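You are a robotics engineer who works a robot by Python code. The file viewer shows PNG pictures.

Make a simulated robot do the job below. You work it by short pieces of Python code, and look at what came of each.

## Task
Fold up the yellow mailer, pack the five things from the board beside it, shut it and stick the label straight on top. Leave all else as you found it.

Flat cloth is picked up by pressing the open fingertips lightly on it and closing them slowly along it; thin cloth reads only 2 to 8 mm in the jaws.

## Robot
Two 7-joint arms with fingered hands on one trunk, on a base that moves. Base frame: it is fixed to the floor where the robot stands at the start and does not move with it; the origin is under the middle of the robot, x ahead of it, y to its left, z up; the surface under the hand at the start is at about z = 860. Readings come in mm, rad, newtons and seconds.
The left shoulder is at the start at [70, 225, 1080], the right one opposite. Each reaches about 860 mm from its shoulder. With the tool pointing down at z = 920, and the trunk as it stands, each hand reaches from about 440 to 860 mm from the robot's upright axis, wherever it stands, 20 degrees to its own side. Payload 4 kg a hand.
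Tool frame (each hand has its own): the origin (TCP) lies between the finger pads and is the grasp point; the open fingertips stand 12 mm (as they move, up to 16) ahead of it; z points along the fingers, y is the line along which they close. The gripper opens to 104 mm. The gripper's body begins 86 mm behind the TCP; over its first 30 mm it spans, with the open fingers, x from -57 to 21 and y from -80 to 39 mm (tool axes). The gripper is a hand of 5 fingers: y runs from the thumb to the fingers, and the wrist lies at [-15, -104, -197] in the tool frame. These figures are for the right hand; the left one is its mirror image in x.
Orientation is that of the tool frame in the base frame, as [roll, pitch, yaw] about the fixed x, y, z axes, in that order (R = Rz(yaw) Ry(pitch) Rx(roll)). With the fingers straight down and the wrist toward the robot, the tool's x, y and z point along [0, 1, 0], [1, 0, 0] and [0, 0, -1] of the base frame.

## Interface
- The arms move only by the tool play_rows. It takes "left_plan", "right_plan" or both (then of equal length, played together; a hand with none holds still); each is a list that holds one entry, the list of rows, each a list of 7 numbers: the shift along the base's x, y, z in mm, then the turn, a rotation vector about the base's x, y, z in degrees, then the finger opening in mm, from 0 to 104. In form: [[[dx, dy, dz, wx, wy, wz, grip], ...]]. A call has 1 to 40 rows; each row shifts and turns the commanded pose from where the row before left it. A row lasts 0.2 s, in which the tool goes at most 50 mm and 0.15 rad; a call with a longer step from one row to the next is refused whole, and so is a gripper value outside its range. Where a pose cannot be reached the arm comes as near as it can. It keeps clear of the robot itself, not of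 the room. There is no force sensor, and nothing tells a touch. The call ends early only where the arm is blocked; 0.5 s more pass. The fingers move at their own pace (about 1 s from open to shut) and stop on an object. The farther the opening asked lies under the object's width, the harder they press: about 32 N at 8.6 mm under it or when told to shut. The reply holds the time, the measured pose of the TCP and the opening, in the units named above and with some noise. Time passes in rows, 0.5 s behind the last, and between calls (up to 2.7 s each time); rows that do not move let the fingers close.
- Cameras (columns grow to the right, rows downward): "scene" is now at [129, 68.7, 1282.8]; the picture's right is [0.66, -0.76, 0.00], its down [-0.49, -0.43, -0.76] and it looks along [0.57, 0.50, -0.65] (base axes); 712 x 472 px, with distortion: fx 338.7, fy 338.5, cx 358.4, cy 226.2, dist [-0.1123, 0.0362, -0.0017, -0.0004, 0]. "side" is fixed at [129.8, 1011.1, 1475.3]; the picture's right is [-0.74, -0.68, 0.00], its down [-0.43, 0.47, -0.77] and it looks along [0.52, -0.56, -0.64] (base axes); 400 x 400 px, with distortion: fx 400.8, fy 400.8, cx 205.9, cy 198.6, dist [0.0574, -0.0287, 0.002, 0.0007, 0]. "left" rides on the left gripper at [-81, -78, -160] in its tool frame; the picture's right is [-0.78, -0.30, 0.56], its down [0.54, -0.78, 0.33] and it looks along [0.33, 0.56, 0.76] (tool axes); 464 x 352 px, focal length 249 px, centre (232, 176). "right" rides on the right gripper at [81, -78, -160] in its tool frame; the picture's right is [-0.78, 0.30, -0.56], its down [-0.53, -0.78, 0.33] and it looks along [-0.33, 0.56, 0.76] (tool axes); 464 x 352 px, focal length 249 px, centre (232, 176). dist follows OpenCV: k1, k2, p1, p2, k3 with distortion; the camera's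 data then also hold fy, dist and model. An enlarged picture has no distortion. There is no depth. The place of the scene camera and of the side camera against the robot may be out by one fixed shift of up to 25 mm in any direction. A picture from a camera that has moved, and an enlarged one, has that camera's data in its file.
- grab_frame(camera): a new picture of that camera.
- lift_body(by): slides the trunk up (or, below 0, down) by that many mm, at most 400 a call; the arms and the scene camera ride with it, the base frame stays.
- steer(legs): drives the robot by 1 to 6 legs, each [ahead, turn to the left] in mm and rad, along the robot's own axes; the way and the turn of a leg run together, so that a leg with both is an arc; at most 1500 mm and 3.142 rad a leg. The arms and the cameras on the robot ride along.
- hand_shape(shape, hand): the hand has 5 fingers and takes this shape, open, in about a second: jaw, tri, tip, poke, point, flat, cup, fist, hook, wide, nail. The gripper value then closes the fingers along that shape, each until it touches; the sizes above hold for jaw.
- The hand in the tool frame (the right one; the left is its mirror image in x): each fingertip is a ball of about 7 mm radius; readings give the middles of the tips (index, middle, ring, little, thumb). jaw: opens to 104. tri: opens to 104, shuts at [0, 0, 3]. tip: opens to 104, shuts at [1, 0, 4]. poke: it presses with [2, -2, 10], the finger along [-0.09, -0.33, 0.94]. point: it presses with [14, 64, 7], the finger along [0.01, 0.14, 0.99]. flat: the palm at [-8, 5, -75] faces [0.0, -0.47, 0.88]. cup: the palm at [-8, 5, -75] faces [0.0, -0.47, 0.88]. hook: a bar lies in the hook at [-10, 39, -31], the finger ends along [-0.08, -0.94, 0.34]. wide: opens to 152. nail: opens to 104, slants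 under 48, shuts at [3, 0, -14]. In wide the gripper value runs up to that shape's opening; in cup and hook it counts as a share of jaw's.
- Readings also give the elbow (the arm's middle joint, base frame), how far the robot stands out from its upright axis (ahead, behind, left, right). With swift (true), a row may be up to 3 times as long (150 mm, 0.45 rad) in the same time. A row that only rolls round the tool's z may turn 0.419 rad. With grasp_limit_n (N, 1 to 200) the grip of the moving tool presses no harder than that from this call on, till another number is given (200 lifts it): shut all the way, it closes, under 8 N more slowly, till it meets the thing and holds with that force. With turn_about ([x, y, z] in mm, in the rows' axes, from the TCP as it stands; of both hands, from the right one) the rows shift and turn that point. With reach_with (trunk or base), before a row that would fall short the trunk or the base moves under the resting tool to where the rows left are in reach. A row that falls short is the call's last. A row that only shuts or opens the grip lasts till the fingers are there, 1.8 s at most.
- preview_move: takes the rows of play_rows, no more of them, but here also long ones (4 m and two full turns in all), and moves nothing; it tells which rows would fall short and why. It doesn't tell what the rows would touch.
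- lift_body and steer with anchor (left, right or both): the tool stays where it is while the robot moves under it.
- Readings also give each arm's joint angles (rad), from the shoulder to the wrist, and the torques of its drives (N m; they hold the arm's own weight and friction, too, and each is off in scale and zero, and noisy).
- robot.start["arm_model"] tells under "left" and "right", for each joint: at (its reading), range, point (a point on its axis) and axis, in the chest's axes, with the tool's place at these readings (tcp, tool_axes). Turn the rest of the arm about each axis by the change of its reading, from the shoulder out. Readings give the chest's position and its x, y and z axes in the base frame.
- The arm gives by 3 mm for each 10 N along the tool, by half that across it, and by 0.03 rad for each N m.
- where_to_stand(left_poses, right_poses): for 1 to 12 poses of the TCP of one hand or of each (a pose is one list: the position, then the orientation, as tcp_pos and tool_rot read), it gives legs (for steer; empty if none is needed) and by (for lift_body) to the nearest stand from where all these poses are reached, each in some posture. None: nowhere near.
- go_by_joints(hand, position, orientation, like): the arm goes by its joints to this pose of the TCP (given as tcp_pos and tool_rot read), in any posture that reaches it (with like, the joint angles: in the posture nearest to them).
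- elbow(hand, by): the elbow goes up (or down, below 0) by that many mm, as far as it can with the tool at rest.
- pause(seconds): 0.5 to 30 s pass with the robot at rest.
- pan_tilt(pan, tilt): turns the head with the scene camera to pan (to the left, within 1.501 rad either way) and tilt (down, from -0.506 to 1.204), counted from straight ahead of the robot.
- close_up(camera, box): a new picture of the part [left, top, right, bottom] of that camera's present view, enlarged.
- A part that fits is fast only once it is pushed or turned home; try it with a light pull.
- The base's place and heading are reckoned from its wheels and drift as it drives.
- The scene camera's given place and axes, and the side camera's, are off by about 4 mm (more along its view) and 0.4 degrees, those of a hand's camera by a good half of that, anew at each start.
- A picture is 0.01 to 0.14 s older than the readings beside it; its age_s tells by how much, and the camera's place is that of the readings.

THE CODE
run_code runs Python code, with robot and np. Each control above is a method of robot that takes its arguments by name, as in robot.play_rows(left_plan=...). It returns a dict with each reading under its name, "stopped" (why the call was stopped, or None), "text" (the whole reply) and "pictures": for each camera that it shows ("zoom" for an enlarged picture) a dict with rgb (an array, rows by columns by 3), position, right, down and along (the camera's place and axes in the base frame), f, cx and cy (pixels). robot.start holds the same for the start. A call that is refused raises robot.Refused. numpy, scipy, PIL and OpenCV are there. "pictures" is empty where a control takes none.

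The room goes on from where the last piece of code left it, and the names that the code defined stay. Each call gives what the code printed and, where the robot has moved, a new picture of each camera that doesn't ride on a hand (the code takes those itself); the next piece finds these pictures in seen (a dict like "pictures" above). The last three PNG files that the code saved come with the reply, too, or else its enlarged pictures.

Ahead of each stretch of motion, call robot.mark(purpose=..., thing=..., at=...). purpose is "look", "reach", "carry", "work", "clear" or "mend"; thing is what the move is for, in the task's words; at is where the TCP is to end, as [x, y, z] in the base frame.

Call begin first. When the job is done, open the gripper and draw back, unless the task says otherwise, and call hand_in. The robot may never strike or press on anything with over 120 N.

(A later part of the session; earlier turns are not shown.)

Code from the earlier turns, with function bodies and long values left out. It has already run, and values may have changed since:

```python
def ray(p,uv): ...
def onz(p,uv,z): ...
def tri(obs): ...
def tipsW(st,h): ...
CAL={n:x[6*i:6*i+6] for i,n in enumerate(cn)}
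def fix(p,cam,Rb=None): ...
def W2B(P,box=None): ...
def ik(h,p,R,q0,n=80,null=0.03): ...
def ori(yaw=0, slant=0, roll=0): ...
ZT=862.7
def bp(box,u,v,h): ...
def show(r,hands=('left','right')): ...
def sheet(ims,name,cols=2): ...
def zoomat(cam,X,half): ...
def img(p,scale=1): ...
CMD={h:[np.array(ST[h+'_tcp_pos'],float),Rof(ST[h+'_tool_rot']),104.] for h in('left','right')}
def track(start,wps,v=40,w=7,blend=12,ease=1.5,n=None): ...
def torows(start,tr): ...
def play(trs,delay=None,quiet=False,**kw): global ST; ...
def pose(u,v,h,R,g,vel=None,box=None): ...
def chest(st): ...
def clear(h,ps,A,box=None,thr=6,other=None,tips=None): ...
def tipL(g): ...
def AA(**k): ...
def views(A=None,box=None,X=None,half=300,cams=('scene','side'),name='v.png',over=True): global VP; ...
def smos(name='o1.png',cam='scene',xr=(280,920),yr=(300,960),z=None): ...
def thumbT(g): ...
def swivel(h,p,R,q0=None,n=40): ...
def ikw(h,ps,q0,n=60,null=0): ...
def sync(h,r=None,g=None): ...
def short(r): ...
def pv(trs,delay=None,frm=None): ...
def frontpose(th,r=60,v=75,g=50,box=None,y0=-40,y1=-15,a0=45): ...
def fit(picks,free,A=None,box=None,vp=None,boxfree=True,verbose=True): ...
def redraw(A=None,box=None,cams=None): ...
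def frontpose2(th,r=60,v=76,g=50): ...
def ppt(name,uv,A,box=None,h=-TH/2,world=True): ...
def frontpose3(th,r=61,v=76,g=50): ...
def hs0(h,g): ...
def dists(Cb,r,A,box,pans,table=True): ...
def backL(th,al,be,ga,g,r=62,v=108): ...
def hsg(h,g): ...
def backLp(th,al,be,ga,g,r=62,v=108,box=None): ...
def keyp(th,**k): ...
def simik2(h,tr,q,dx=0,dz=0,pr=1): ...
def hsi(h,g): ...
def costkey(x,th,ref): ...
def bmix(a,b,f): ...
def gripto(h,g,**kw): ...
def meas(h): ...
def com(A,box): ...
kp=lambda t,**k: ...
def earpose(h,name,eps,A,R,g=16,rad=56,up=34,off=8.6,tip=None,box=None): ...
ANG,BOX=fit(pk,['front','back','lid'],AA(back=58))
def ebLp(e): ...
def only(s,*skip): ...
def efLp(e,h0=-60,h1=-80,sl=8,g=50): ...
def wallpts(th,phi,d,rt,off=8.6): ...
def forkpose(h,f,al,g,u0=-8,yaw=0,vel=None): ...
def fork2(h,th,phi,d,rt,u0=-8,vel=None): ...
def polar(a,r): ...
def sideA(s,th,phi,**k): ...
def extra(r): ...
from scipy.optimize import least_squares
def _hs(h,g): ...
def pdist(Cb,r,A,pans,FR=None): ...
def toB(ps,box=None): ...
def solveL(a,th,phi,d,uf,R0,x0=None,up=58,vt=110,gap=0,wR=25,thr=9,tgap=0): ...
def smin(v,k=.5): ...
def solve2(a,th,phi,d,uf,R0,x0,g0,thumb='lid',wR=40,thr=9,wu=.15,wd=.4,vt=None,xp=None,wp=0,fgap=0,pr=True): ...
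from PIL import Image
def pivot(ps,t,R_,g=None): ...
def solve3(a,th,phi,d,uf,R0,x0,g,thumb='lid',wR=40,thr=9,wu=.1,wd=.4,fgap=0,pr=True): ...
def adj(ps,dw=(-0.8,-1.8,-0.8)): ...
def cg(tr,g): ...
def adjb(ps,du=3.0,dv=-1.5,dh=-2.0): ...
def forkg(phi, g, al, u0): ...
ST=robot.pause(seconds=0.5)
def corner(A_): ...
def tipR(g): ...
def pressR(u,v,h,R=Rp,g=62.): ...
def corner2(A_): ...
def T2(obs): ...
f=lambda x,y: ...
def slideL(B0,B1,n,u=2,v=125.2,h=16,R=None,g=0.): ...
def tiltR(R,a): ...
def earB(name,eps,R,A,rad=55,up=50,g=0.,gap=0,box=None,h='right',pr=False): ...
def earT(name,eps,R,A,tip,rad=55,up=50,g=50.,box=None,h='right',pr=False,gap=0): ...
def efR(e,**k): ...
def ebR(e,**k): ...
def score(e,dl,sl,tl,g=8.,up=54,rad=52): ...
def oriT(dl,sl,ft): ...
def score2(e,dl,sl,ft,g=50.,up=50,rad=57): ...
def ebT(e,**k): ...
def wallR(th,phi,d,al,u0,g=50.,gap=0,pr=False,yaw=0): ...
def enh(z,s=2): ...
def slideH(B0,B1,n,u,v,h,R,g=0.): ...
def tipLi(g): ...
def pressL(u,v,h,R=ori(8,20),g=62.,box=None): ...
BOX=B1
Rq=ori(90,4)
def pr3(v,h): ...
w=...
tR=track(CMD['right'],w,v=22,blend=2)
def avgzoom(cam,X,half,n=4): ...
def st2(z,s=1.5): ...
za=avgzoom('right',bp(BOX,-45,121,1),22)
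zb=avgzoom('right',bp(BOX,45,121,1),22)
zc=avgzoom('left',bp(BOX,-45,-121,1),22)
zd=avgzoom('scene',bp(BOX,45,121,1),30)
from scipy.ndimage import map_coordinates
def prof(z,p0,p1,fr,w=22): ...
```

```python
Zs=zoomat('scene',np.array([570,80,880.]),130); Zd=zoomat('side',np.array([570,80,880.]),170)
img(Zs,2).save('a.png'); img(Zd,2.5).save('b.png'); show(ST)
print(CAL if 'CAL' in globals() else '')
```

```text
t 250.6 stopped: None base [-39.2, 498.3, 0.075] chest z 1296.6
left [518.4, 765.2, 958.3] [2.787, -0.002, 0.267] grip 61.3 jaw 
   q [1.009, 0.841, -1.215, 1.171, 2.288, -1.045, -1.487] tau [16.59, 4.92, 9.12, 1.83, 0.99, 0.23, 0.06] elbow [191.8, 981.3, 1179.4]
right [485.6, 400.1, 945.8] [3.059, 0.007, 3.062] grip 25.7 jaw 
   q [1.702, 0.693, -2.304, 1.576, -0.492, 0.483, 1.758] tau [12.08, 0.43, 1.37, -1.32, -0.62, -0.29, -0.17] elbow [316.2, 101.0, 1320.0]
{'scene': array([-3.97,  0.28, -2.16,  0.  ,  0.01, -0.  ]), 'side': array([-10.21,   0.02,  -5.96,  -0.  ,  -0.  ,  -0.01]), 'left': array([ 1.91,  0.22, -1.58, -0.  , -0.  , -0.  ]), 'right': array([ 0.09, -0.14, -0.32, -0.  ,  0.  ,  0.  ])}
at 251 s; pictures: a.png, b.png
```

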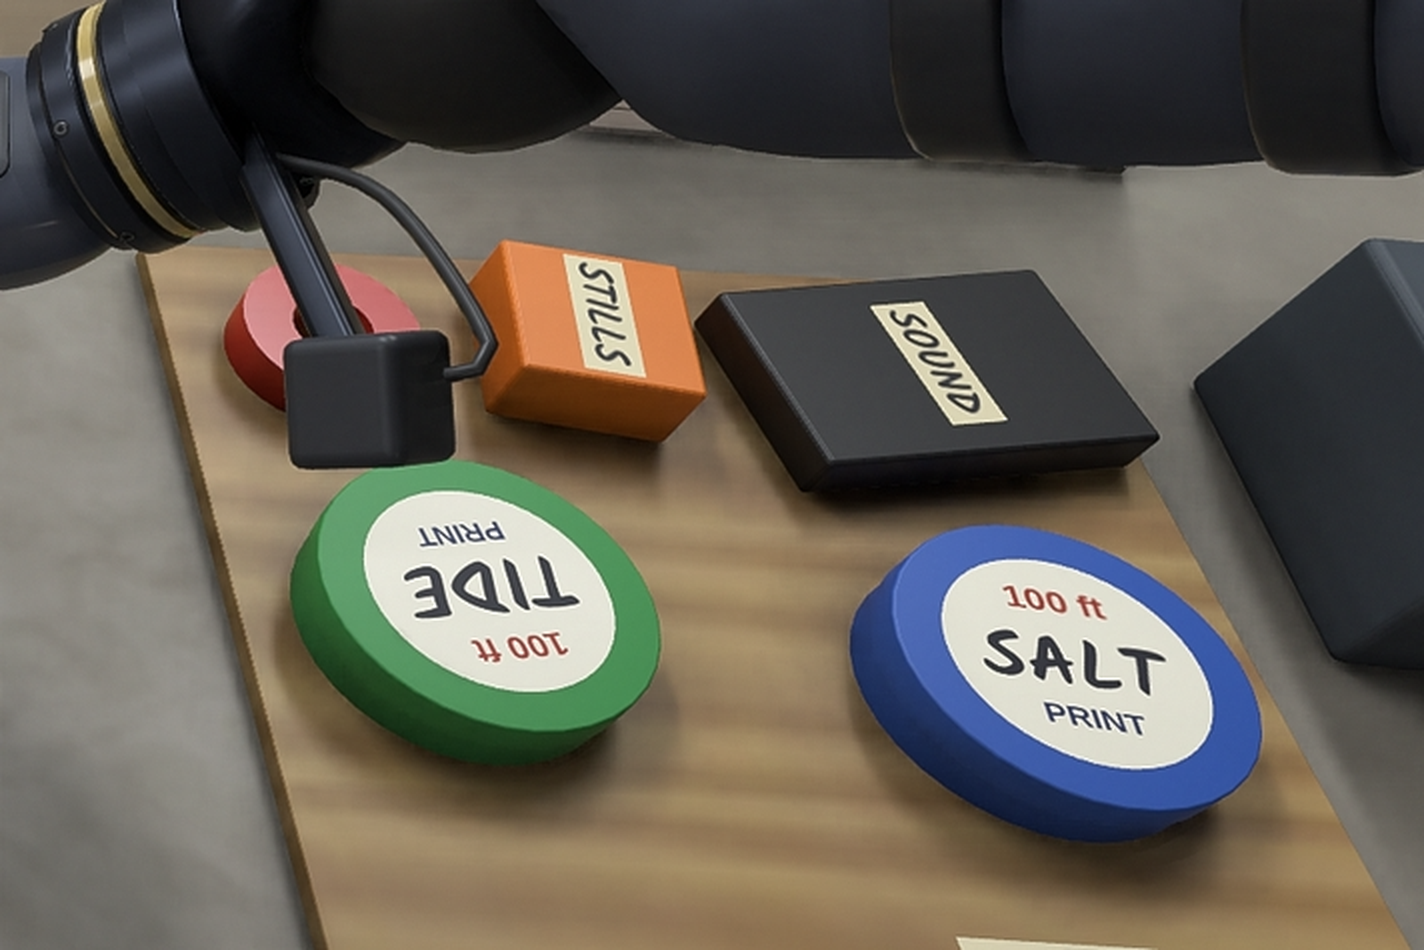

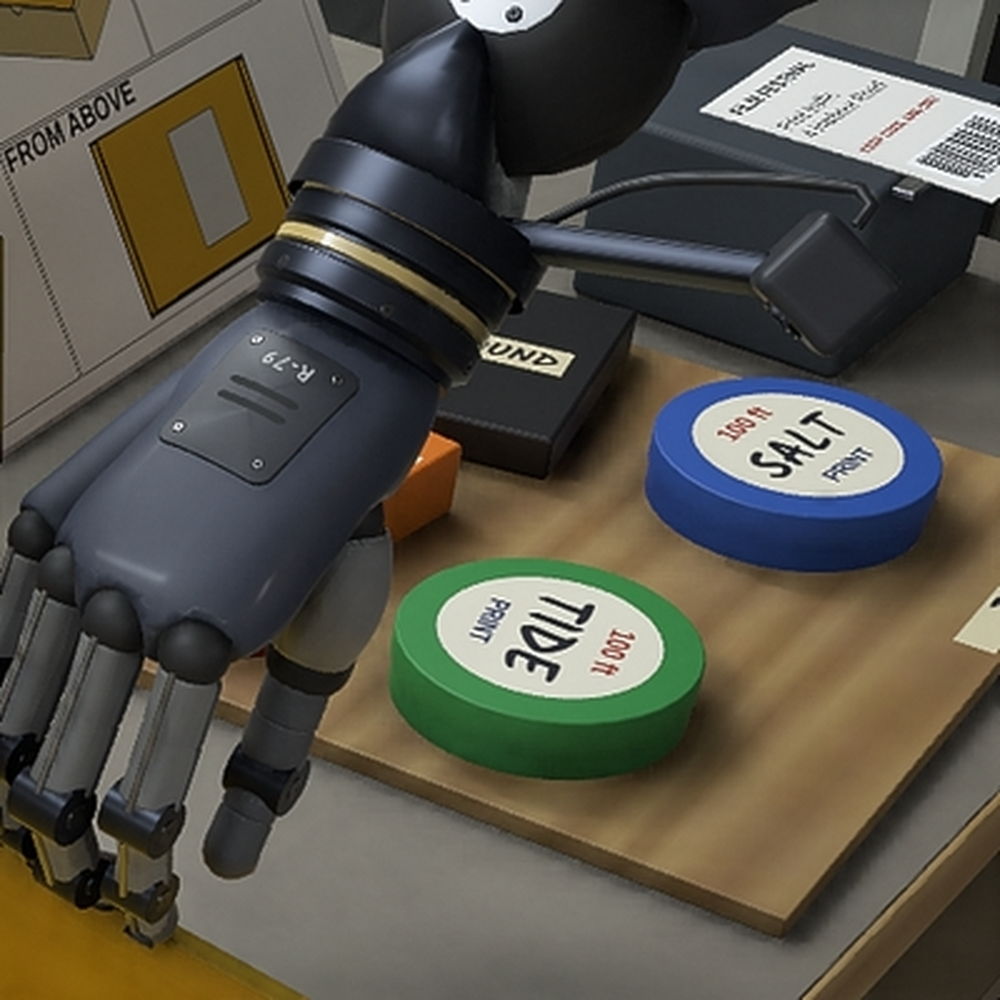

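```python
import cv2
def contour(z,seed,test,fill=True):
    m=test(z['rgb'].astype(float)).astype(np.uint8); n,lab=cv2.connectedComponents(m); k=lab[int(seed[1]),int(seed[0])]; assert k>0
    cs,_=cv2.findContours((lab==k).astype(np.uint8),cv2.RETR_EXTERNAL,cv2.CHAIN_APPROX_NONE); c=max(cs,key=len)[:,0].astype(float)
    return c+0.5
def rays(z,C): return np.array([ray(z,c) for c in C])
def plane(z,D,h): return np.array(z['position'])+D*((h-z['position'][2])/D[:,2])[:,None]
white=lambda a:(a.min(-1)>135)
ITEM={}
for name,s1,s2 in(('green',(490,510),(560,590)),('blue',(1000,570),(820,405))):
    c1=contour(Zs,np.array(s1)/2,white); c2=contour(Zd,np.array(s2)/2.5,white); D1=rays(Zs,c1[::4]);D2=rays(Zd,c2[::2])
    fres=lambda x:np.r_[np.linalg.norm(plane(Zs,D1,x[2])[:,:2]-x[:2],axis=1)-x[3],np.linalg.norm(plane(Zd,D2,x[2])[:,:2]-x[:2],axis=1)-x[3]]
    x0=np.r_[plane(Zs,D1,892).mean(0),33]; s=least_squares(fres,x0,loss='soft_l1'); print(name,'label',s.x.round(1),'rms',np.sqrt((s.fun**2).mean()).round(2))
    for h in(888,892,896): print('   z',h,plane(Zs,D1,h).mean(0).round(1),plane(Zd,D2,h).mean(0).round(1))
    ITEM[name]=s.x
g=lambda *p:np.array(p)
def onzs(z,sc,pts,h): return np.array([onz(z,np.array(p)/sc,h) for p in pts])
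for name,pts in(('green',[(460,461),(660,630),(560,731),(317,560)]),('blue',[(1000,524),(1262,715),(1160,809),(894,610)])):
    print(name,np.linalg.norm(onzs(Zs,2,pts,ITEM[name][2])[:,:2]-ITEM[name][:2],axis=1).round(1))
print('black corners'); 
for a,b in(((828,460),(553,438)),((1159,436),(635,314))): print(tri([(Zs,np.array(a)/2),(Zd,np.array(b)/2.5)]))
print('black bottom',tri([(Zs,np.array((803,492))/2),(Zd,np.array((549,478))/2.5)]))
print('orange',tri([(Zs,np.array((705,393))/2),(Zd,np.array((460,445))/2.5)]),tri([(Zs,np.array((661,442))/2),(Zd,np.array((448,513))/2.5)]))
print('board corner',onz(Zd,np.array((783,918))/2.5,867),onz(Zd,np.array((781,937))/2.5,860))
```

```text
green label [509.8 156.3 889.9  34.8] rms 0.35
   z 888 [510.6 155.2 888. ] [510.8 153.7 888. ]
   z 892 [507.7 157.7 892. ] [508.1 159.6 892. ]
   z 896 [504.8 160.1 896. ] [505.5 165.5 896. ]
blue label [509.2  -6.9 890.   34.7] rms 0.4
   z 888 [510.3  -8.8 888. ] [510.4 -10.2 888. ]
   z 892 [507.4  -5.2 892. ] [507.7  -3.2 892. ]
   z 896 [504.5  -1.6 896. ] [505.    3.8 896. ]
green [47.  47.4 48.1 48.7]
blue [47.8 47.7 47.6 47.9]
black corners
(array([575.58,  41.73, 887.63]), [0.18700893643670186, 0.18700893643669794])
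(array([604.34, -67.1 , 882.93]), [0.39260812651323845, 0.39260812651321053])
black bottom (array([575.15,  39.67, 871.14]), [0.21031414713210467, 0.21031414713231011])
orange (array([591.91,  77.24, 893.65]), [0.20027506943231677, 0.2002750694321388]) (array([593.02,  75.38, 865.89]), [0.4023547740711793, 0.4023547740712937])
board corner [396.12 209.45 867.  ] [395.39 208.92 860.  ]
at 251 s; pictures: none, as the robot has not moved
```

```python
a=robot.grab_frame(camera='scene')['pictures']['scene']; b=robot.grab_frame(camera='side')['pictures']['side']
img(a,2).save('a.png'); img(b,2.5).save('b.png')
print(a.keys())
```

```text
dict_keys(['position', 'right', 'down', 'along', 'f', 'cx', 'cy', 'fy', 'dist', 'model', 'age_s', 'rgb'])
at 251 s; pictures: a.png, b.png
```

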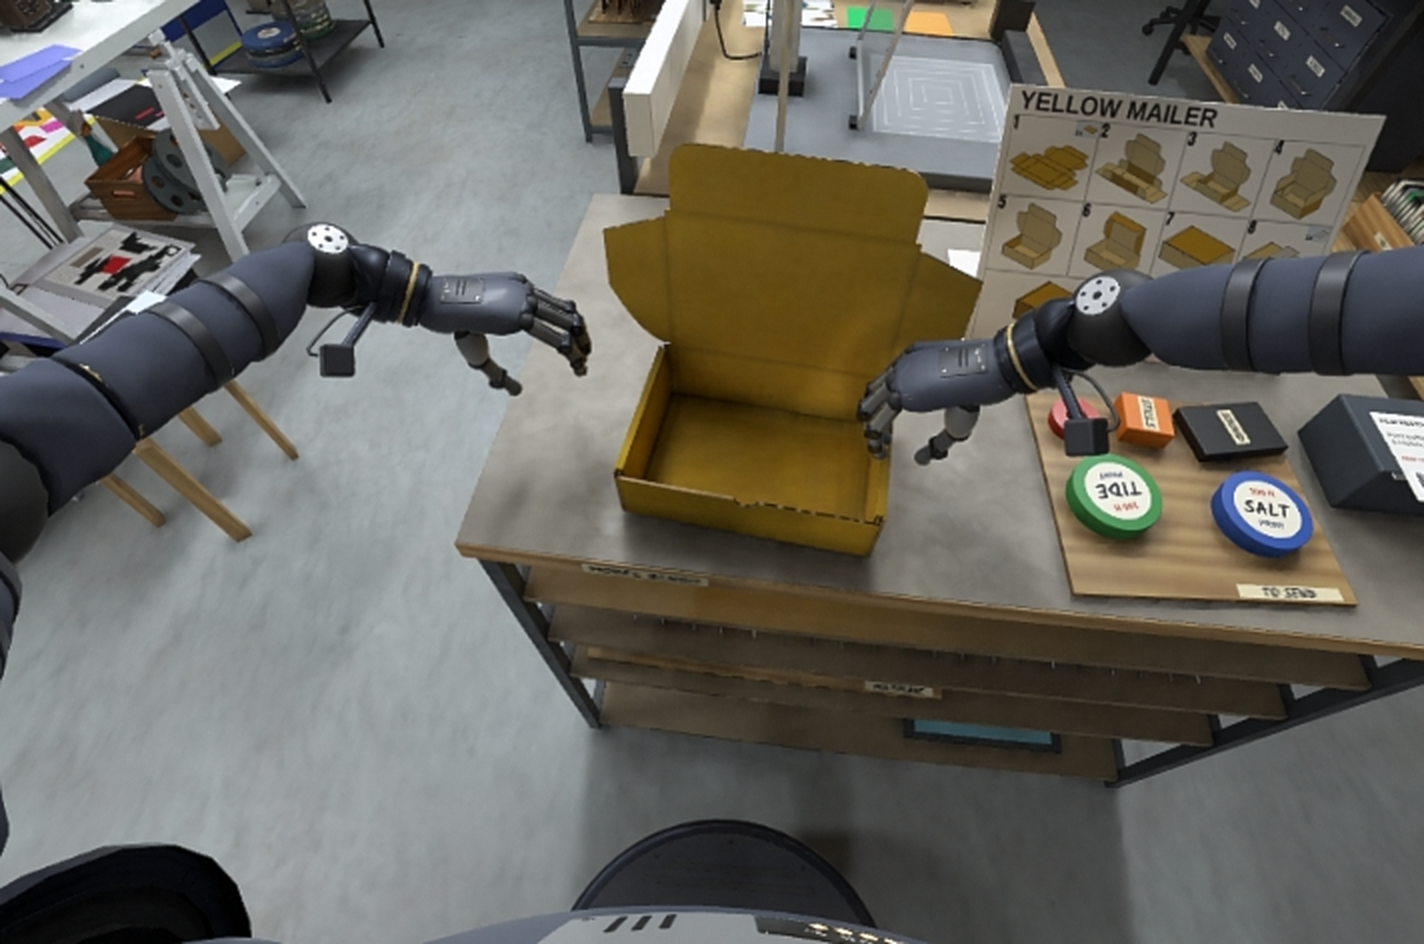

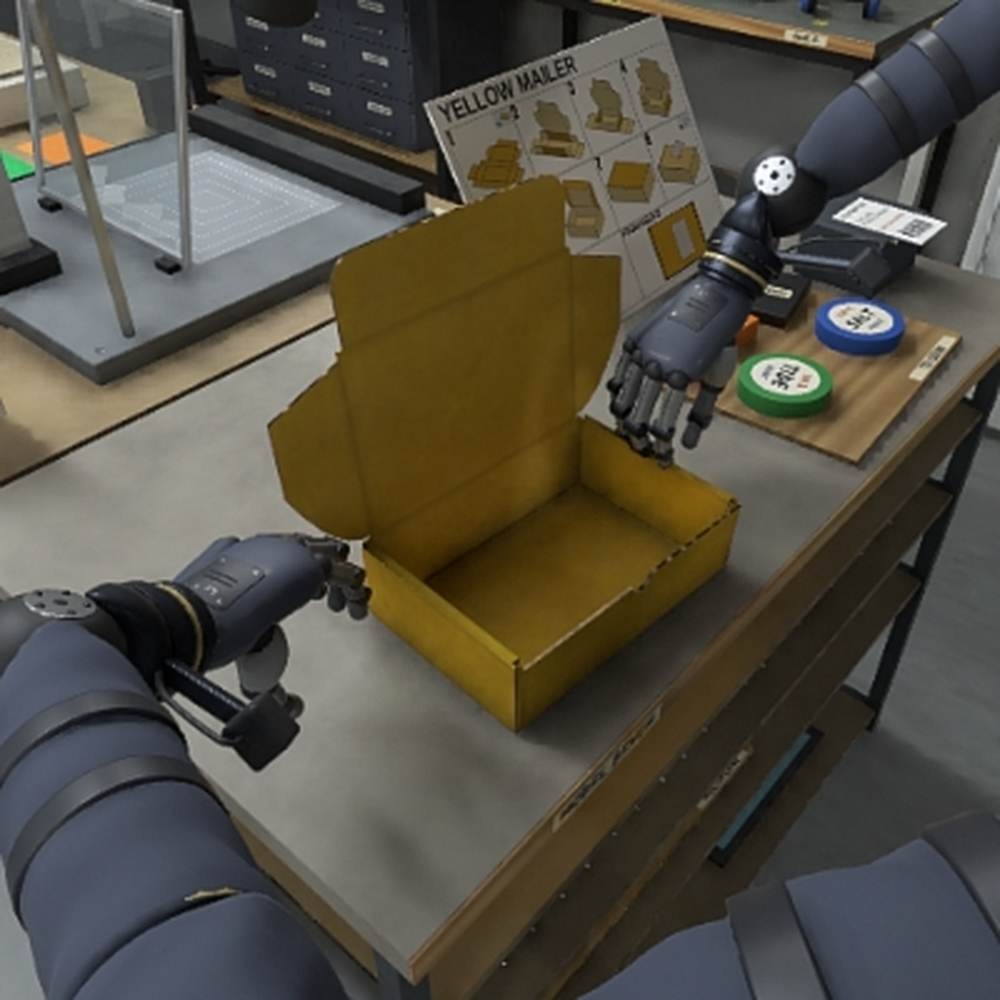

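```python
am=robot.start['arm_model']['right']
print([j['range'] for j in am['joints']] if isinstance(am,dict) and 'joints' in am else am)
print(ITEM)
show(ST); print(ST['chest position'])
q0=np.array(ST['right_joint angles'])
for hd in (0,30,50,70):
    tr=track(CMD['right'],[(CMD['right'][0]+[0,-5,35],CMD['right'][1],50),(np.array([510,156,945.]),ori(hd,0),104),(np.array([510,156,882.]),ori(hd,0),104)],v=45)
    print('hd',hd); simik2('right',tr,q0.copy(),pr=4); pv({'right':tr})
```

```text
{'at': [1.98322, 0.06999, -1.41197, 1.54723, -1.80868, 1.70396, -1.69855], 'range': [[-1.15192, 2.96706], [-0.40143, 2.56563], [-2.56563, 2.56563], [0.03491, 2.51327], [-2.86234, 2.86234], [-2.00713, 2.00713], [-3.00197, 3.00197]], 'point': [[69.8, -155.3, 0.0], [69.8, -225.3, 0.0], [160.3, -232.2, 39.6], [371.4, -228.7, 135.5], [391.8, -133.0, 161.5], [396.3, 74.2, 199.9], [429.4, 74.2, 156.0]], 'axis': [[0.0, -1.0, -0.0002], [0.401, 0.0002, -0.9161], [0.9138, -0.0701, 0.4], [-0.4061, -0.1581, 0.9001], [0.0214, 0.983, 0.1823], [-0.7922, 0.1279, -0.5968], [0.6017, -0.0001, -0.7987]], 'slides': [False, False, False, False, False, False, False], 'tcp': [500.7, 89.2, 2.6], 'tool_axes': [[0.0004, 1.0, 0.0002], [1.0, -0.0004, -0.0001], [-0.0001, 0.0002, -1.0]]}
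{'green': array([509.79, 156.3 , 889.9 ,  34.78]), 'blue': array([509.15,  -6.93, 889.97,  34.73])}
t 250.6 stopped: None base [-39.2, 498.3, 0.075] chest z 1296.6
left [518.4, 765.2, 958.3] [2.787, -0.002, 0.267] grip 61.3 jaw 
   q [1.009, 0.841, -1.215, 1.171, 2.288, -1.045, -1.487] tau [16.59, 4.92, 9.12, 1.83, 0.99, 0.23, 0.06] elbow [191.8, 981.3, 1179.4]
right [485.6, 400.1, 945.8] [3.059, 0.007, 3.062] grip 25.7 jaw 
   q [1.702, 0.693, -2.304, 1.576, -0.492, 0.483, 1.758] tau [12.08, 0.43, 1.37, -1.32, -0.62, -0.29, -0.17] elbow [316.2, 101.0, 1320.0]
[-47.3, 499.6, 1296.6]
hd 0
   0 [ 1.43  0.81 -1.86  1.57 -1.02  0.68  2.1 ] 0.0 0.7 elbow [ 292.   72. 1257.]
   4 [ 1.2   1.02 -1.52  1.73 -1.45  0.71  2.61] 0.0 0.39 elbow [ 235.   23. 1230.]
   8 [ 0.27  0.57 -0.07  1.82 -2.25  1.38  2.79] 0.0 0.21 elbow [ 145.  110. 1034.]
   12 [ 0.24  0.24  0.3   1.85 -2.72  1.53  2.83] 0.0 0.14 elbow [141. 202. 992.]
   16 [ 0.17  0.21  0.32  1.72 -2.84  1.32  2.92] 4.0 0.02 elbow [118. 211. 983.]
17 rows; right hand would fall short: row 9, 10, 11, 12, 13, 14, 15 (row 9: joint 3, 7 at its end (1 is at the shoulder); short by 17.0 mm and 0.122 rad; another posture of the arm reaches the last pose; with reach_with the robot looks for a place from which the rows are in reach) right 
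hd 30
   0 [ 1.43  0.81 -1.86  1.57 -1.02  0.68  2.1 ] 0.0 0.7 elbow [ 293.   72. 1257.]
   4 [ 1.2   1.05 -1.51  1.69 -1.36  0.74  2.48] 0.0 0.52 elbow [ 227.   16. 1232.]
   8 [ 0.93  1.23 -1.24  1.7  -1.63  0.69  2.86] 0.0 0.14 elbow [ 168.  -16. 1226.]
   12 [ 0.17  0.65  0.02  1.56 -2.2   1.17  2.64] 0.0 0.37 elbow [ 119.   87. 1041.]
13 rows; every row is in reach right 
hd 50
   0 [ 1.43  0.81 -1.86  1.57 -1.02  0.68  2.1 ] 0.0 0.7 elbow [ 293.   72. 1257.]
   4 [ 1.16  1.1  -1.47  1.62 -1.27  0.79  2.32] 0.0 0.68 elbow [ 213.    6. 1233.]
   8 [ 0.98  1.18 -1.41  1.43 -1.21  0.66  2.27] 0.0 0.74 elbow [ 181.   -9. 1220.]
   9 [ 0.95  1.16 -1.41  1.4  -1.2   0.64  2.23] 0.0 0.77 elbow [ 184.   -5. 1213.]
10 rows; every row is in reach right 
hd 70
   0 [ 1.43  0.81 -1.86  1.57 -1.02  0.68  2.1 ] 0.0 0.7 elbow [ 293.   72. 1257.]
   4 [ 1.14  1.06 -1.42  1.53 -1.17  0.93  2.08] 0.0 0.92 elbow [ 224.   15. 1225.]
   8 [ 0.95  1.09 -1.29  1.25 -1.08  0.95  1.82] 0.0 1.05 elbow [ 201.    8. 1202.]
   9 [ 0.92  1.07 -1.27  1.21 -1.09  0.95  1.79] 0.0 1.06 elbow [ 203.   12. 1194.]
10 rows; every row is in reach right
at 251 s; pictures: scene, side
```

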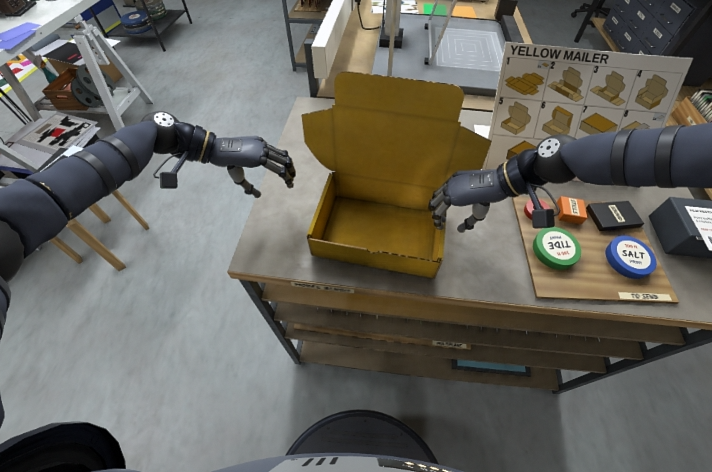

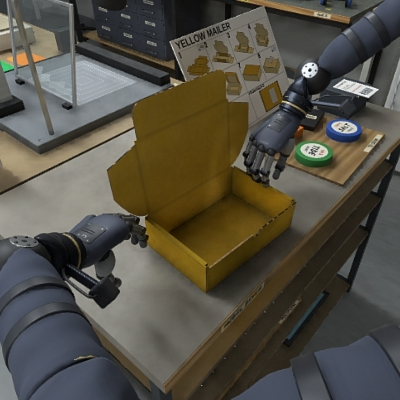

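```python
def P_(x,y,z,hd,sl=0,g=104): return (np.array([x,y,z],float),ori(hd,sl),g)
def seqtest(wps,q0,dz=0):
    q=q0.copy(); s=CMD['right']
    for nm,w in wps:
        tr=track(s,[w],v=45,blend=0); c,Rc=chest(ST); c=c+[0,0,dz]; me=0;mm=9
        for ps in tr:
            q,e,mg,P=ik('right',Rc.T@(ps[0]-c),Rc.T@ps[1],q,30,null=0.01); me=max(me,e);mm=min(mm,mg)
        print(nm,q,round(me,1),round(mm,2),(Rc@P[3]+c).round()); s=w
wps=[('up',P_(486,392,975,85)),('gh',P_(510,156,945,65)),('g',P_(510,156,880,65)),('gu',P_(500,300,985,75)),('gb',pose(5,48,110,ori(90),104)),('gp',pose(5,48,14,ori(90),104)),('gb',pose(5,48,110,ori(90),104)),
('bh',P_(509,-7,945,55)),('b',P_(509,-7,880,55)),('gu',P_(500,300,985,75)),('gb',pose(5,48,110,ori(90),104)),
('kh',P_(622,-4,935,15)),('k',P_(622,-4,877,15)),('ku',P_(500,300,985,65)),('kp',pose(2,-60,12,ori(90),104)),('kb',pose(2,-60,110,ori(90),104)),
('r',P_(610,180,877,70)),('kb',pose(2,-60,110,ori(90),104)),('o',P_(622,103,880,15))]
for dz in (0,-80):
    print('dz',dz); seqtest(wps,q0,dz)
tr=[w for _,w in wps]
r=robot.preview_move(right_plan=[torows(CMD['right'],tr)]); print(r['text'][:900])
```

```text
dz 0
up [ 1.5   0.82 -1.85  1.62 -1.13  0.75  2.26] 0.0 0.36 [ 293.   70. 1274.]
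gh [ 1.17  1.19 -1.5   1.39 -1.05  0.89  1.98] 0.0 0.74 [ 192.   -8. 1242.]
g [ 1.    1.1  -1.44  1.26 -1.02  0.83  1.85] 0.0 1.05 [ 202.    6. 1209.]
gu [ 1.22  1.03 -1.44  1.62 -1.29  0.92  2.31] 0.0 0.69 [ 235.   21. 1235.]
gb [ 1.29  0.3  -1.52  1.27 -1.48  0.89  2.57] 0.0 0.42 [ 353.  224. 1209.]
gp [ 1.12  0.23 -1.52  1.09 -1.5   0.8   2.39] 0.0 0.45 [ 336.  246. 1157.]
gb [ 1.27  0.3  -1.49  1.27 -1.51  0.91  2.57] 0.0 0.43 [ 351.  224. 1204.]
bh [ 0.99  1.21 -1.24  0.93 -0.93  1.12  1.7 ] 0.0 0.41 [ 177.  -13. 1230.]
b [ 0.89  1.09 -1.22  0.75 -0.88  1.08  1.55] 0.0 0.72 [ 195.    7. 1196.]
gu [ 1.16  1.02 -1.36  1.62 -1.33  0.95  2.32] 0.0 0.68 [ 233.   22. 1226.]
gb [ 1.27  0.3  -1.48  1.27 -1.51  0.91  2.57] 0.0 0.42 [ 351.  224. 1203.]
kh [ 1.09  1.   -1.28  0.78 -1.29  0.75  2.5 ] 0.0 0.23 [ 234.   26. 1213.]
k [ 1.02  0.88 -1.26  0.56 -1.15  0.7   2.3 ] 0.0 0.53 [ 252.   54. 1184.]
ku [ 1.21  1.06 -1.45  1.7  -1.43  0.83  2.57] 0.0 0.44 [ 226.   14. 1237.]
kp [ 1.07  0.52 -1.47  1.32 -1.48  0.82  2.31] 0.0 0.44 [ 310.  153. 1157.]
kb [ 1.22  0.59 -1.44  1.49 -1.47  0.94  2.47] 0.0 0.53 [ 319.  132. 1203.]
r [ 1.09  0.65 -1.26  0.55 -1.09  1.14  1.61] 0.0 0.52 [ 297.  113. 1175.]
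kb [ 1.25  0.6  -1.49  1.49 -1.44  0.91  2.47] 0.0 0.53 [ 321.  131. 1210.]
o [ 0.96  0.94 -1.24  1.03 -1.66  0.6   2.95] 0.0 0.06 [ 233.   39. 1182.]
dz -80
up [ 1.67  0.85 -1.84  1.69 -1.08  0.86  2.35] 0.0 0.33 [ 287.   62. 1234.]
gh [ 1.37  1.25 -1.53  1.48 -1.07  1.01  2.11] 0.0 0.65 [ 182.  -17. 1193.]
g [ 1.19  1.2  -1.48  1.41 -1.06  0.92  2.01] 0.0 0.91 [ 189.  -10. 1167.]
gu [ 1.4   1.06 -1.44  1.68 -1.24  1.05  2.4 ] 0.0 0.6 [ 235.   15. 1189.]
gb [ 1.5   0.33 -1.62  1.35 -1.32  0.91  2.63] 0.0 0.36 [ 363.  216. 1195.]
gp [ 1.35  0.29 -1.67  1.25 -1.36  0.79  2.53] 0.0 0.38 [ 357.  228. 1144.]
gb [ 1.52  0.33 -1.64  1.35 -1.29  0.89  2.63] 0.0 0.38 [ 363.  217. 1200.]
bh [ 1.25  1.3  -1.38  1.05 -0.96  1.2   1.83] 0.0 0.36 [ 164.  -25. 1187.]
b [ 1.09  1.24 -1.35  0.96 -0.89  1.11  1.71] 0.0 0.83 [ 175.  -16. 1163.]
gu [ 1.35  1.06 -1.39  1.68 -1.26  1.07  2.41] 0.0 0.59 [ 234.   15. 1182.]
gb [ 1.49  0.33 -1.59  1.35 -1.34  0.92  2.64] 0.0 0.35 [ 362.  216. 1191.]
kh [ 1.35  1.1  -1.5   0.92 -1.27  0.82  2.63] 0.0 0.17 [ 223.    8. 1182.]
k [ 1.23  1.04 -1.49  0.83 -1.18  0.73  2.52] 0.0 0.39 [ 233.   19. 1157.]
ku [ 1.42  1.1  -1.48  1.76 -1.35  0.96  2.64] 0.0 0.37 [ 225.    8. 1193.]
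kp [ 1.26  0.59 -1.54  1.47 -1.41  0.86  2.44] 0.0 0.37 [ 322.  134. 1130.]
kb [ 1.44  0.63 -1.52  1.56 -1.33  0.98  2.55] 0.0 0.45 [ 328.  123. 1181.]
r [ 1.23  0.81 -1.38  0.82 -1.06  1.15  1.79] 0.0 0.48 [ 285.   73. 1139.]
kb [ 1.46  0.63 -1.55  1.56 -1.31  0.96  2.54] 0.0 0.46 [ 328.  123. 1187.]
o [ 1.09  1.04 -1.25  1.2  -1.71  0.74  2.98] 28.0 0.02 [ 223.   18. 1137.]
Traceback (most recent call last):
  File "code145", line 17, in <module>
    r=robot.preview_move(right_plan=[torows(CMD['right'],tr)]); print(r['text'][:900])
Refused: row 18 goes too far
at 251 s; pictures: scene, side
```

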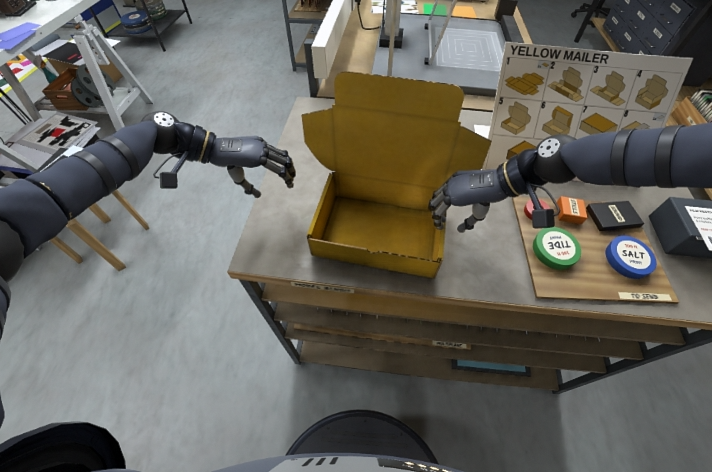

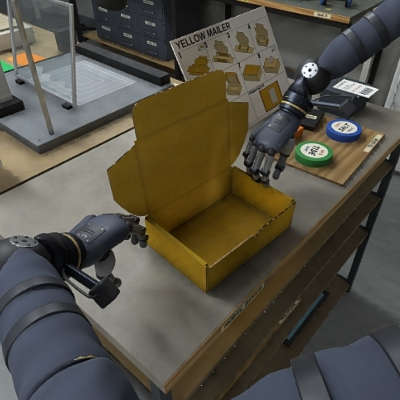

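```python
pa=fix(a,'scene'); pb=fix(b,'side')
for px in [(1299,432),(1335,505),(1424,513)]: print(onz(pa,np.array(px)/2,860).round())
for hd in (55,62,70):
    for (u,v) in [(4,46),(0,46),(0,42)]:
        print(hd,u,v,clear('right',pose(u,v,13,ori(hd),104),ANG,thr=12))
for (u,v,g) in [(0,-62,80),(0,-60,80)]:
    print(u,v,clear('right',pose(u,v,12,ori(90),g),ANG,thr=15))
print(clear('right',pose(20,-60,30,ori(90),68),ANG,thr=15))
```

```text
[ 651. -113.  860.]
[ 547. -118.  860.]
[ 550. -220.  860.]
55 4 46 floor/middletip:1.8 floor/indextip:2.3 floor/thumbtip:2.3 floor/ringtip:6.3 back/littletip:6.5 back/little:10.1 TABLE/middletip:4.5 TABLE/indextip:5.0 TABLE/thumbtip:5.0 TABLE/ringtip:9.0
55 0 46 floor/middletip:1.8 floor/indextip:2.3 floor/thumbtip:2.3 floor/ringtip:6.3 back/littletip:10.5 TABLE/middletip:4.5 TABLE/indextip:5.0 TABLE/thumbtip:5.0 TABLE/ringtip:9.0
55 0 42 floor/middletip:1.8 floor/indextip:2.3 floor/thumbtip:2.3 floor/ringtip:6.3 back/littletip:10.5 TABLE/middletip:4.5 TABLE/indextip:5.0 TABLE/thumbtip:5.0 TABLE/ringtip:9.0
62 4 46 floor/middletip:1.8 floor/indextip:2.3 floor/thumbtip:2.3 floor/ringtip:6.3 back/littletip:9.7 TABLE/middletip:4.5 TABLE/indextip:5.0 TABLE/thumbtip:5.0 TABLE/ringtip:9.0
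62 0 46 floor/middletip:1.8 floor/indextip:2.3 floor/thumbtip:2.3 floor/ringtip:6.3 TABLE/middletip:4.5 TABLE/indextip:5.0 TABLE/thumbtip:5.0 TABLE/ringtip:9.0
62 0 42 floor/middletip:1.8 floor/indextip:2.3 floor/thumbtip:2.3 floor/ringtip:6.3 TABLE/middletip:4.5 TABLE/indextip:5.0 TABLE/thumbtip:5.0 TABLE/ringtip:9.0
70 4 46 floor/middletip:1.8 floor/indextip:2.3 floor/thumbtip:2.3 floor/ringtip:6.3 inL/indextip:10.1 TABLE/middletip:4.5 TABLE/indextip:5.0 TABLE/thumbtip:5.0 TABLE/ringtip:9.0
70 0 46 floor/middletip:1.8 floor/indextip:2.3 floor/thumbtip:2.3 floor/ringtip:6.3 inL/indextip:10.1 TABLE/middletip:4.5 TABLE/indextip:5.0 TABLE/thumbtip:5.0 TABLE/ringtip:9.0
70 0 42 floor/middletip:1.8 floor/indextip:2.3 floor/thumbtip:2.3 floor/ringtip:6.3 TABLE/middletip:4.5 TABLE/indextip:5.0 TABLE/thumbtip:5.0 TABLE/ringtip:9.0
0 -62 floor/middletip:0.8 floor/indextip:1.3 floor/thumbtip:1.3 floor/ringtip:5.3 efR/thumb:5.1 efR/thumbtip:6.1 ebR/thumb:5.2 ebR/thumbtip:6.2 outR/thumb:6.7 outR/thumbtip:7.7 outR/thenar:13.1 spR/thenar:7.8 spR/thumb:9.5 inR/thumb:0.2 inR/thumbtip:1.2 inR/thenar:6.7 TABLE/middletip:3.5 TABLE/indextip:4.0 TABLE/thumbtip:4.0 TABLE/ringtip:8.0
0 -60 floor/middletip:0.8 floor/indextip:1.3 floor/thumbtip:1.3 floor/ringtip:5.3 efR/thumb:6.9 efR/thumbtip:7.9 ebR/thumb:7.0 ebR/thumbtip:8.0 outR/thumb:8.7 outR/thumbtip:9.7 spR/thenar:9.8 spR/thumb:11.3 inR/thumb:2.2 inR/thumbtip:3.2 inR/thenar:8.6 TABLE/middletip:3.5 TABLE/indextip:4.0 TABLE/thumbtip:4.0 TABLE/ringtip:8.0
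ebR/thumb:7.6 ebR/thumbtip:8.6 outR/thumb:10.7 outR/thumbtip:11.7 spR/thumb:7.5 inR/thumb:4.2 inR/thumbtip:5.2
at 251 s; pictures: none, as the robot has not moved
```

```python
c0=CMD['right']
tr=track(c0,[(c0[0]+[-2,-12,42],c0[1],34,22),(np.array([540,200,975.]),ori(55),70,44),P_(621,-4,930,15,0,86)+(40,)],v=42,blend=14)
for i in range(0,8): print(i,tr[i][0].round(),clear('right',tr[i],ANG,thr=12))
ok=pv({'right':tr})
if ok:
    robot.mark(purpose='reach',thing='black SOUND box on the board',at=[621,-4,880])
    r=play({'right':tr})
    hp=robot.grab_frame(camera='right')['pictures']['right']; img(hp,2.5).save('h.png')
```

```text
0 [486. 395. 945.] efR/indextip:10.1 ebR/ringtip:11.4 outR/middletip:0.1 outR/indextip:0.6 outR/ringtip:4.6 spR/middletip:-1.6 spR/indextip:-1.1 spR/ringtip:3.0 inR/middletip:0.0 inR/indextip:0.5 inR/ringtip:4.4
1 [486. 389. 963.] 
2 [488. 375. 978.] 
3 [499. 336. 979.] 
4 [511. 295. 978.] 
5 [524. 255. 977.] 
6 [536. 214. 975.] 
7 [549. 177. 970.] 
14 rows; every row is in reach right 
t 253.9 stopped: None base [-39.2, 498.3, 0.075] chest z 1297.7
left [518.8, 764.3, 958.4] [2.789, -0.001, 0.266] grip 61.3 jaw 
   q [1.007, 0.84, -1.215, 1.168, 2.29, -1.045, -1.489] tau [16.06, 4.47, 9.16, 1.37, 1.1, 0.14, 0.03] elbow [188.1, 974.7, 1179.5]
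right [618.3, -2.9, 926.9] [-3.14, 0.0, 1.834] grip 86.3 jaw 
   q [1.442, 0.983, -2.094, 0.791, -0.607, 0.557, 2.285] tau [16.21, 1.6, 4.07, -2.08, 0.31, -0.49, -0.03] elbow [252.5, 31.4, 1262.0]
left off [ 0.14 -0.16  0.7 ] [-0.18 -0.11 -0.25] tips 
right off [-2.7  1.1 -3.1] [-0.02  0.09  0.08] tips [[5.8, 49.3, 4.9], [-10.9, 50.1, 3.9], [-28.4, 49.1, 0.3], [-43.3, 50.2, -15.9], [-0.3, -50.4, 2.3]]
at 254 s; pictures: scene, side, h.png
```

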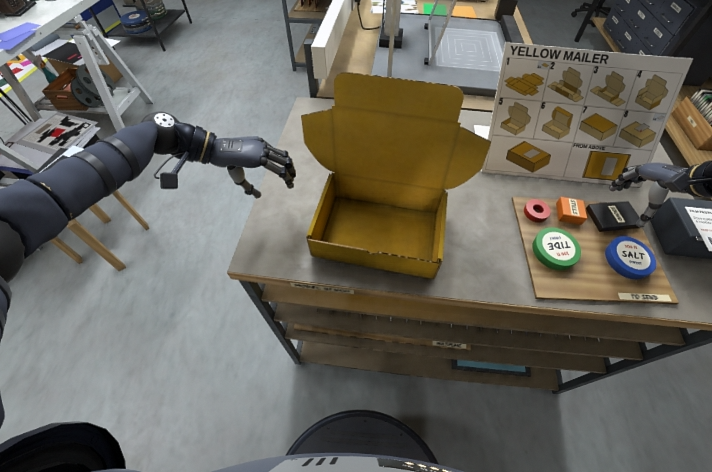

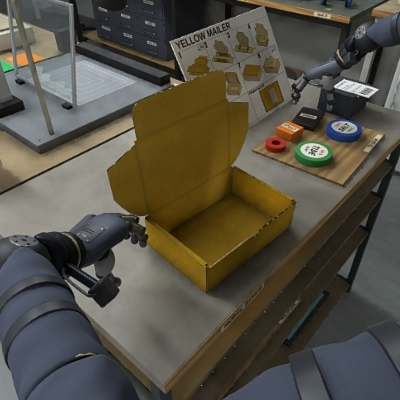

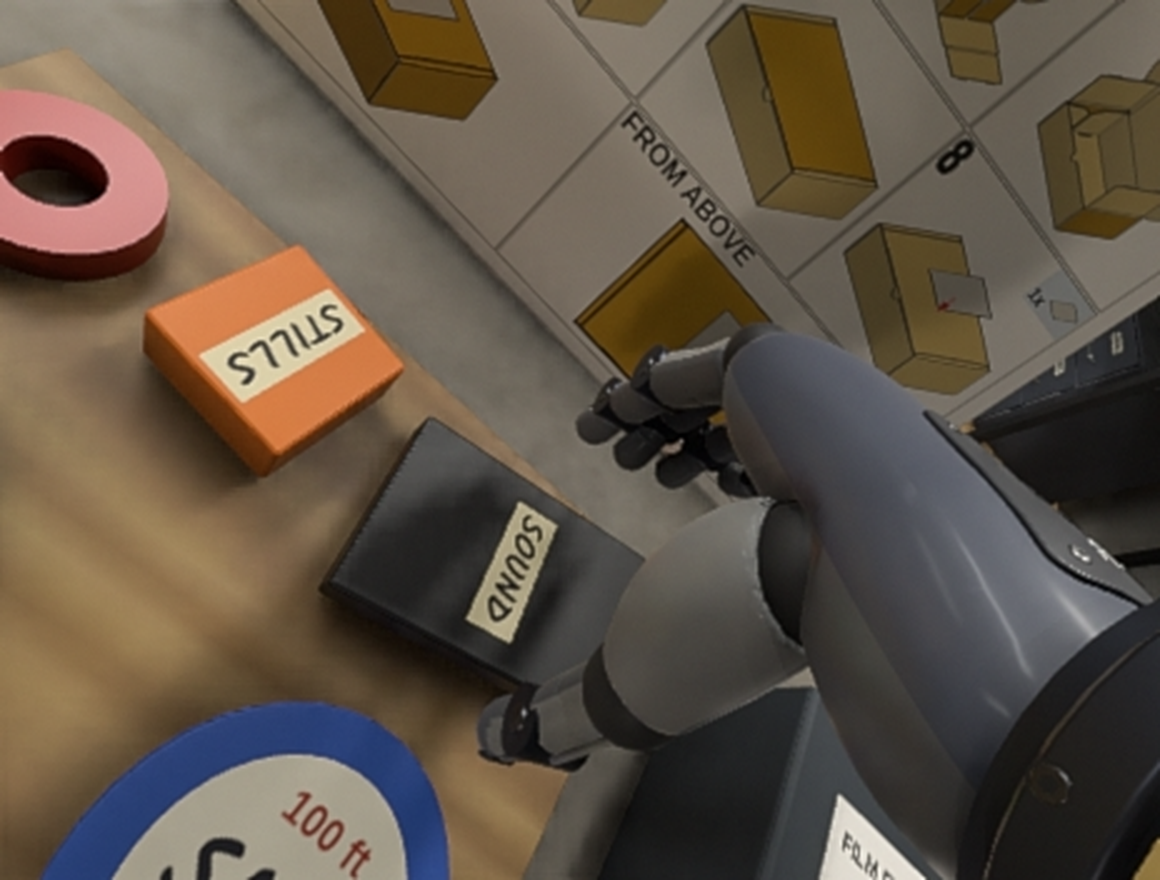

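```python
Zs=avgzoom('scene',[590,80,880],100,4); Zd=avgzoom('side',[590,80,880],130,4)
img(Zs,2).save('zs.png'); img(Zd,2.5).save('zd.png')
print(hp['position'],CMD['right'][0]+CMD['right'][1]@np.array([81,-78,-160]))
```

```text
[ 522.3   54.5 1086. ] [ 524.69   54.05 1090.  ]
at 254 s; pictures: zs.png, zd.png
```

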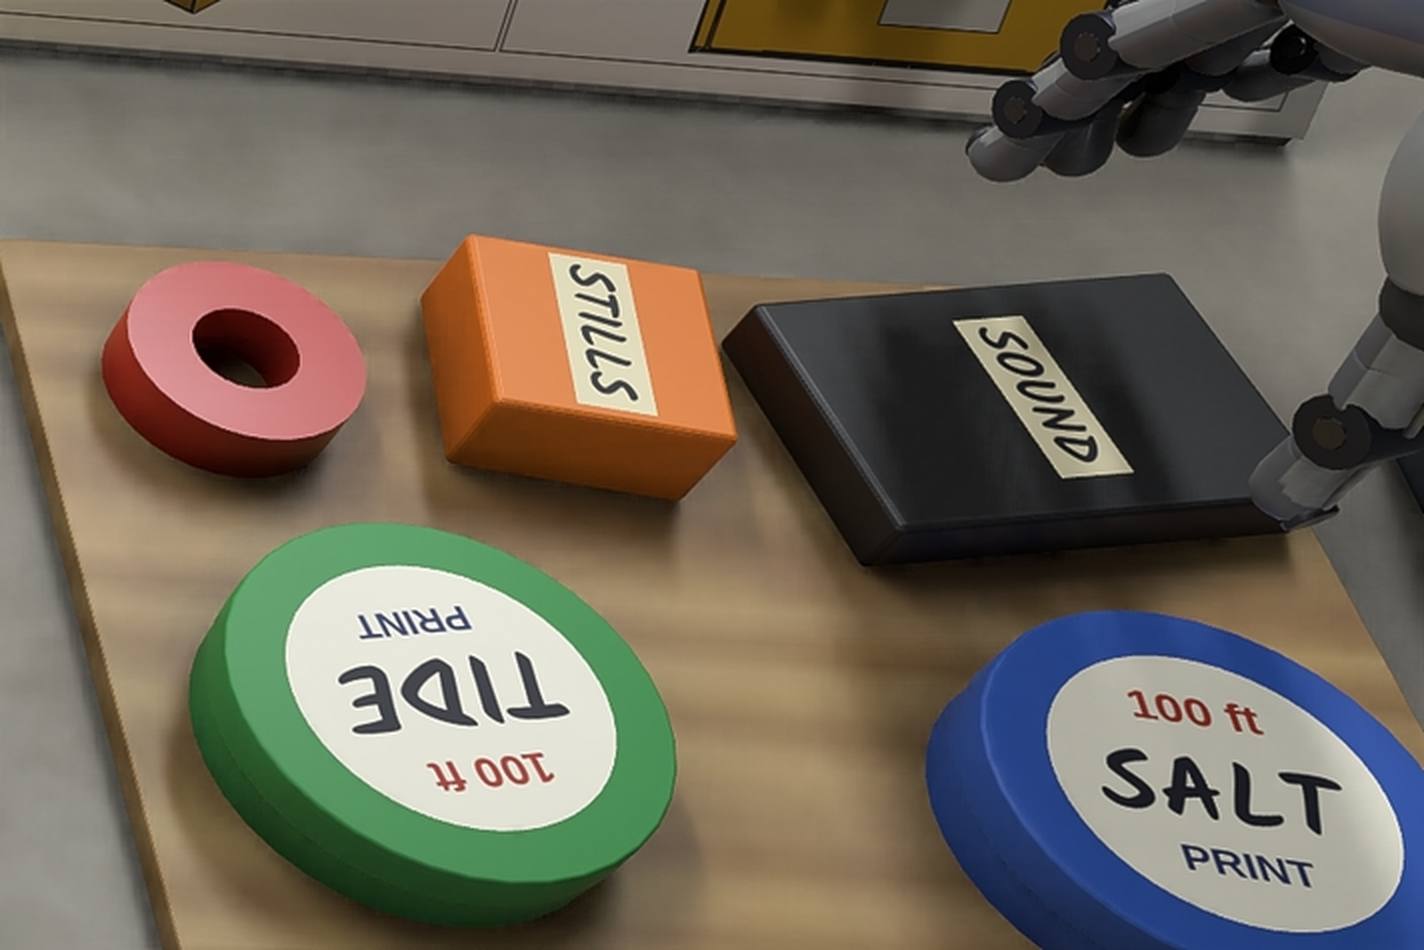

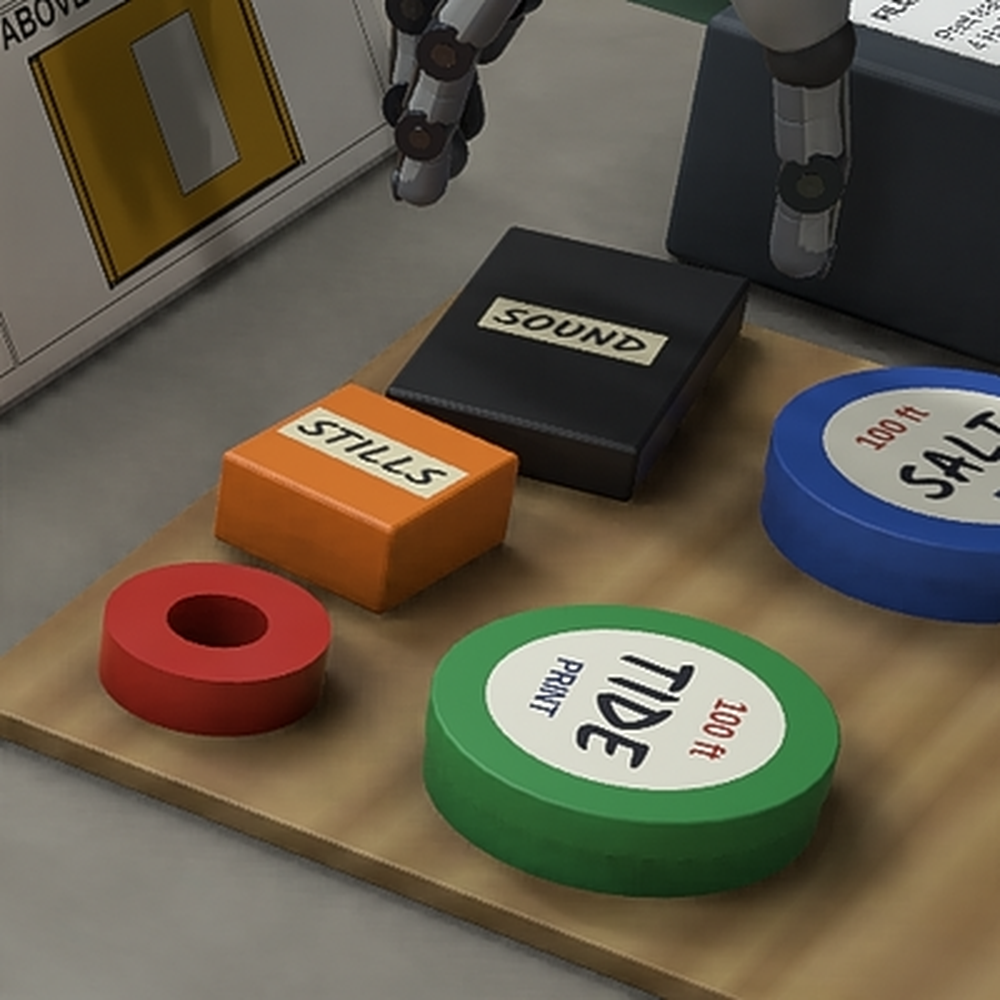

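```python
def tt(nm,s=None,d=None,h=None):
    obs=[]
    if s: obs.append((Zs,np.array(s)/2))
    if d: obs.append((Zd,np.array(d)/2.5))
    if h: obs.append((hp,np.array(h)/2.5))
    X,res=tri(obs); print(nm,X.round(1),np.round(res,1)); return X
k1=tt('k farL',(757,306),(388,393),(430,417)); k2=tt('k nearL',(900,530),(637,450),(322,588)); k3=tt('k farR',(1168,273),(513,227))
tt('k farL sd',(757,306),(388,393)); tt('k nearL sd',(900,530),(637,450))
print('k nearR',onz(Zd,np.array([749,281])/2.5,k3[2]))
tt('k nearL bot',(865,566),(631,500))
l=[tt('lab',(954,321),(477,327),(520,502)),tt('lab',(1022,316),(497,297),(557,523)),tt('lab',(1134,472),(667,338),(510,643)),tt('lab',(1062,478),(657,367),(466,620))]
print('label c',np.mean(l,0))
o=[tt('o farL',(471,235),(224,456),(301,246)),tt('o farR',(698,270),(353,382),(404,370)),tt('o nearR',(737,438),(518,456),(276,456)),tt('o nearL',(497,402),(388,531),(146,315))]
print(np.mean(o,0),[np.linalg.norm(o[i]-o[i-1]).round(1) for i in range(4)],[np.degrees(np.arctan2(*(o[i]-o[i-1])[1::-1])).round(1) for i in range(4)])
tt('o nearL bot',(448,461),(380,612))
tt('red hole',(246,348),(217,621),(55,171))
for px in [(128,315),(366,375),(205,262),(290,440)]: print(onz(Zs,np.array(px)/2,886).round(1))
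for px in [(102,610),(331,632),(205,562),(230,684)]: print(onz(Zd,np.array(px)/2.5,886).round(1))
for px in [(430,417),(322,588),(640,555),(515,680)]: print('hand',onz(hp,np.array(px)/2.5,886).round(1))
```

```text
k farL [642.4  56.6 885.1] [1.2 0.8 0.5]
k nearL [574.7  41.5 886.6] [0.7 1.2 1.2]
k farR [669.9 -50.  884. ] [0.3 0.3]
k farL sd [644.9  53.3 882.5] [0.4 0.4]
k nearL sd [577.3  38.6 884.2] [0.1 0.1]
k nearR [603.16 -65.79 884.01]
k nearL bot [576.6  38.3 869.6] [0.2 0.2]
lab [643.8  10.5 886. ] [1.1 0.7 0.6]
lab [647.9  -6.  887. ] [1.2 0.5 0.9]
lab [601.4 -18.3 886.1] [1.  0.5 0.6]
lab [595.5  -0.3 887.3] [0.7 1.1 0.8]
label c [622.14  -3.53 886.62]
o farL [647.7 127.7 894. ] [1.  0.8 0.4]
o farR [643.1  74.8 894.9] [0.6 0.5 0.7]
o nearR [590.3  78.6 894.9] [0.7 0.6 0.4]
o nearL [594.6 131.7 893.8] [0.7 1.  0.6]
[618.92 103.19 894.37] [np.float64(53.3), np.float64(53.1), np.float64(52.9), np.float64(53.3)] [np.float64(-4.3), np.float64(-95.1), np.float64(175.8), np.float64(85.3)]
o nearL bot [595.1 130.4 869.3] [0. 0.]
red hole [610.1 183.6 885.2] [0.7 0.7 0.4]
[616.2 210.4 886. ]
[605.2 155.6 886. ]
[636.7 188.9 886. ]
[582.  177.4 886. ]
[633.6 200.6 886. ]
[585.7 171.  886. ]
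[627.8 164.4 886. ]
[590.7 207.4 886. ]
hand [641.8  57.  886. ]
hand [573.6  41.4 886. ]
hand [667.4 -43.1 886. ]
hand [593.4 -26.8 886. ]
at 254 s; pictures: none, as the robot has not moved
```

```python
views(X=bp(BOX,20,0,110),half=220)
```

```text
at 254 s; pictures: scene_v.png, side_v.png
```

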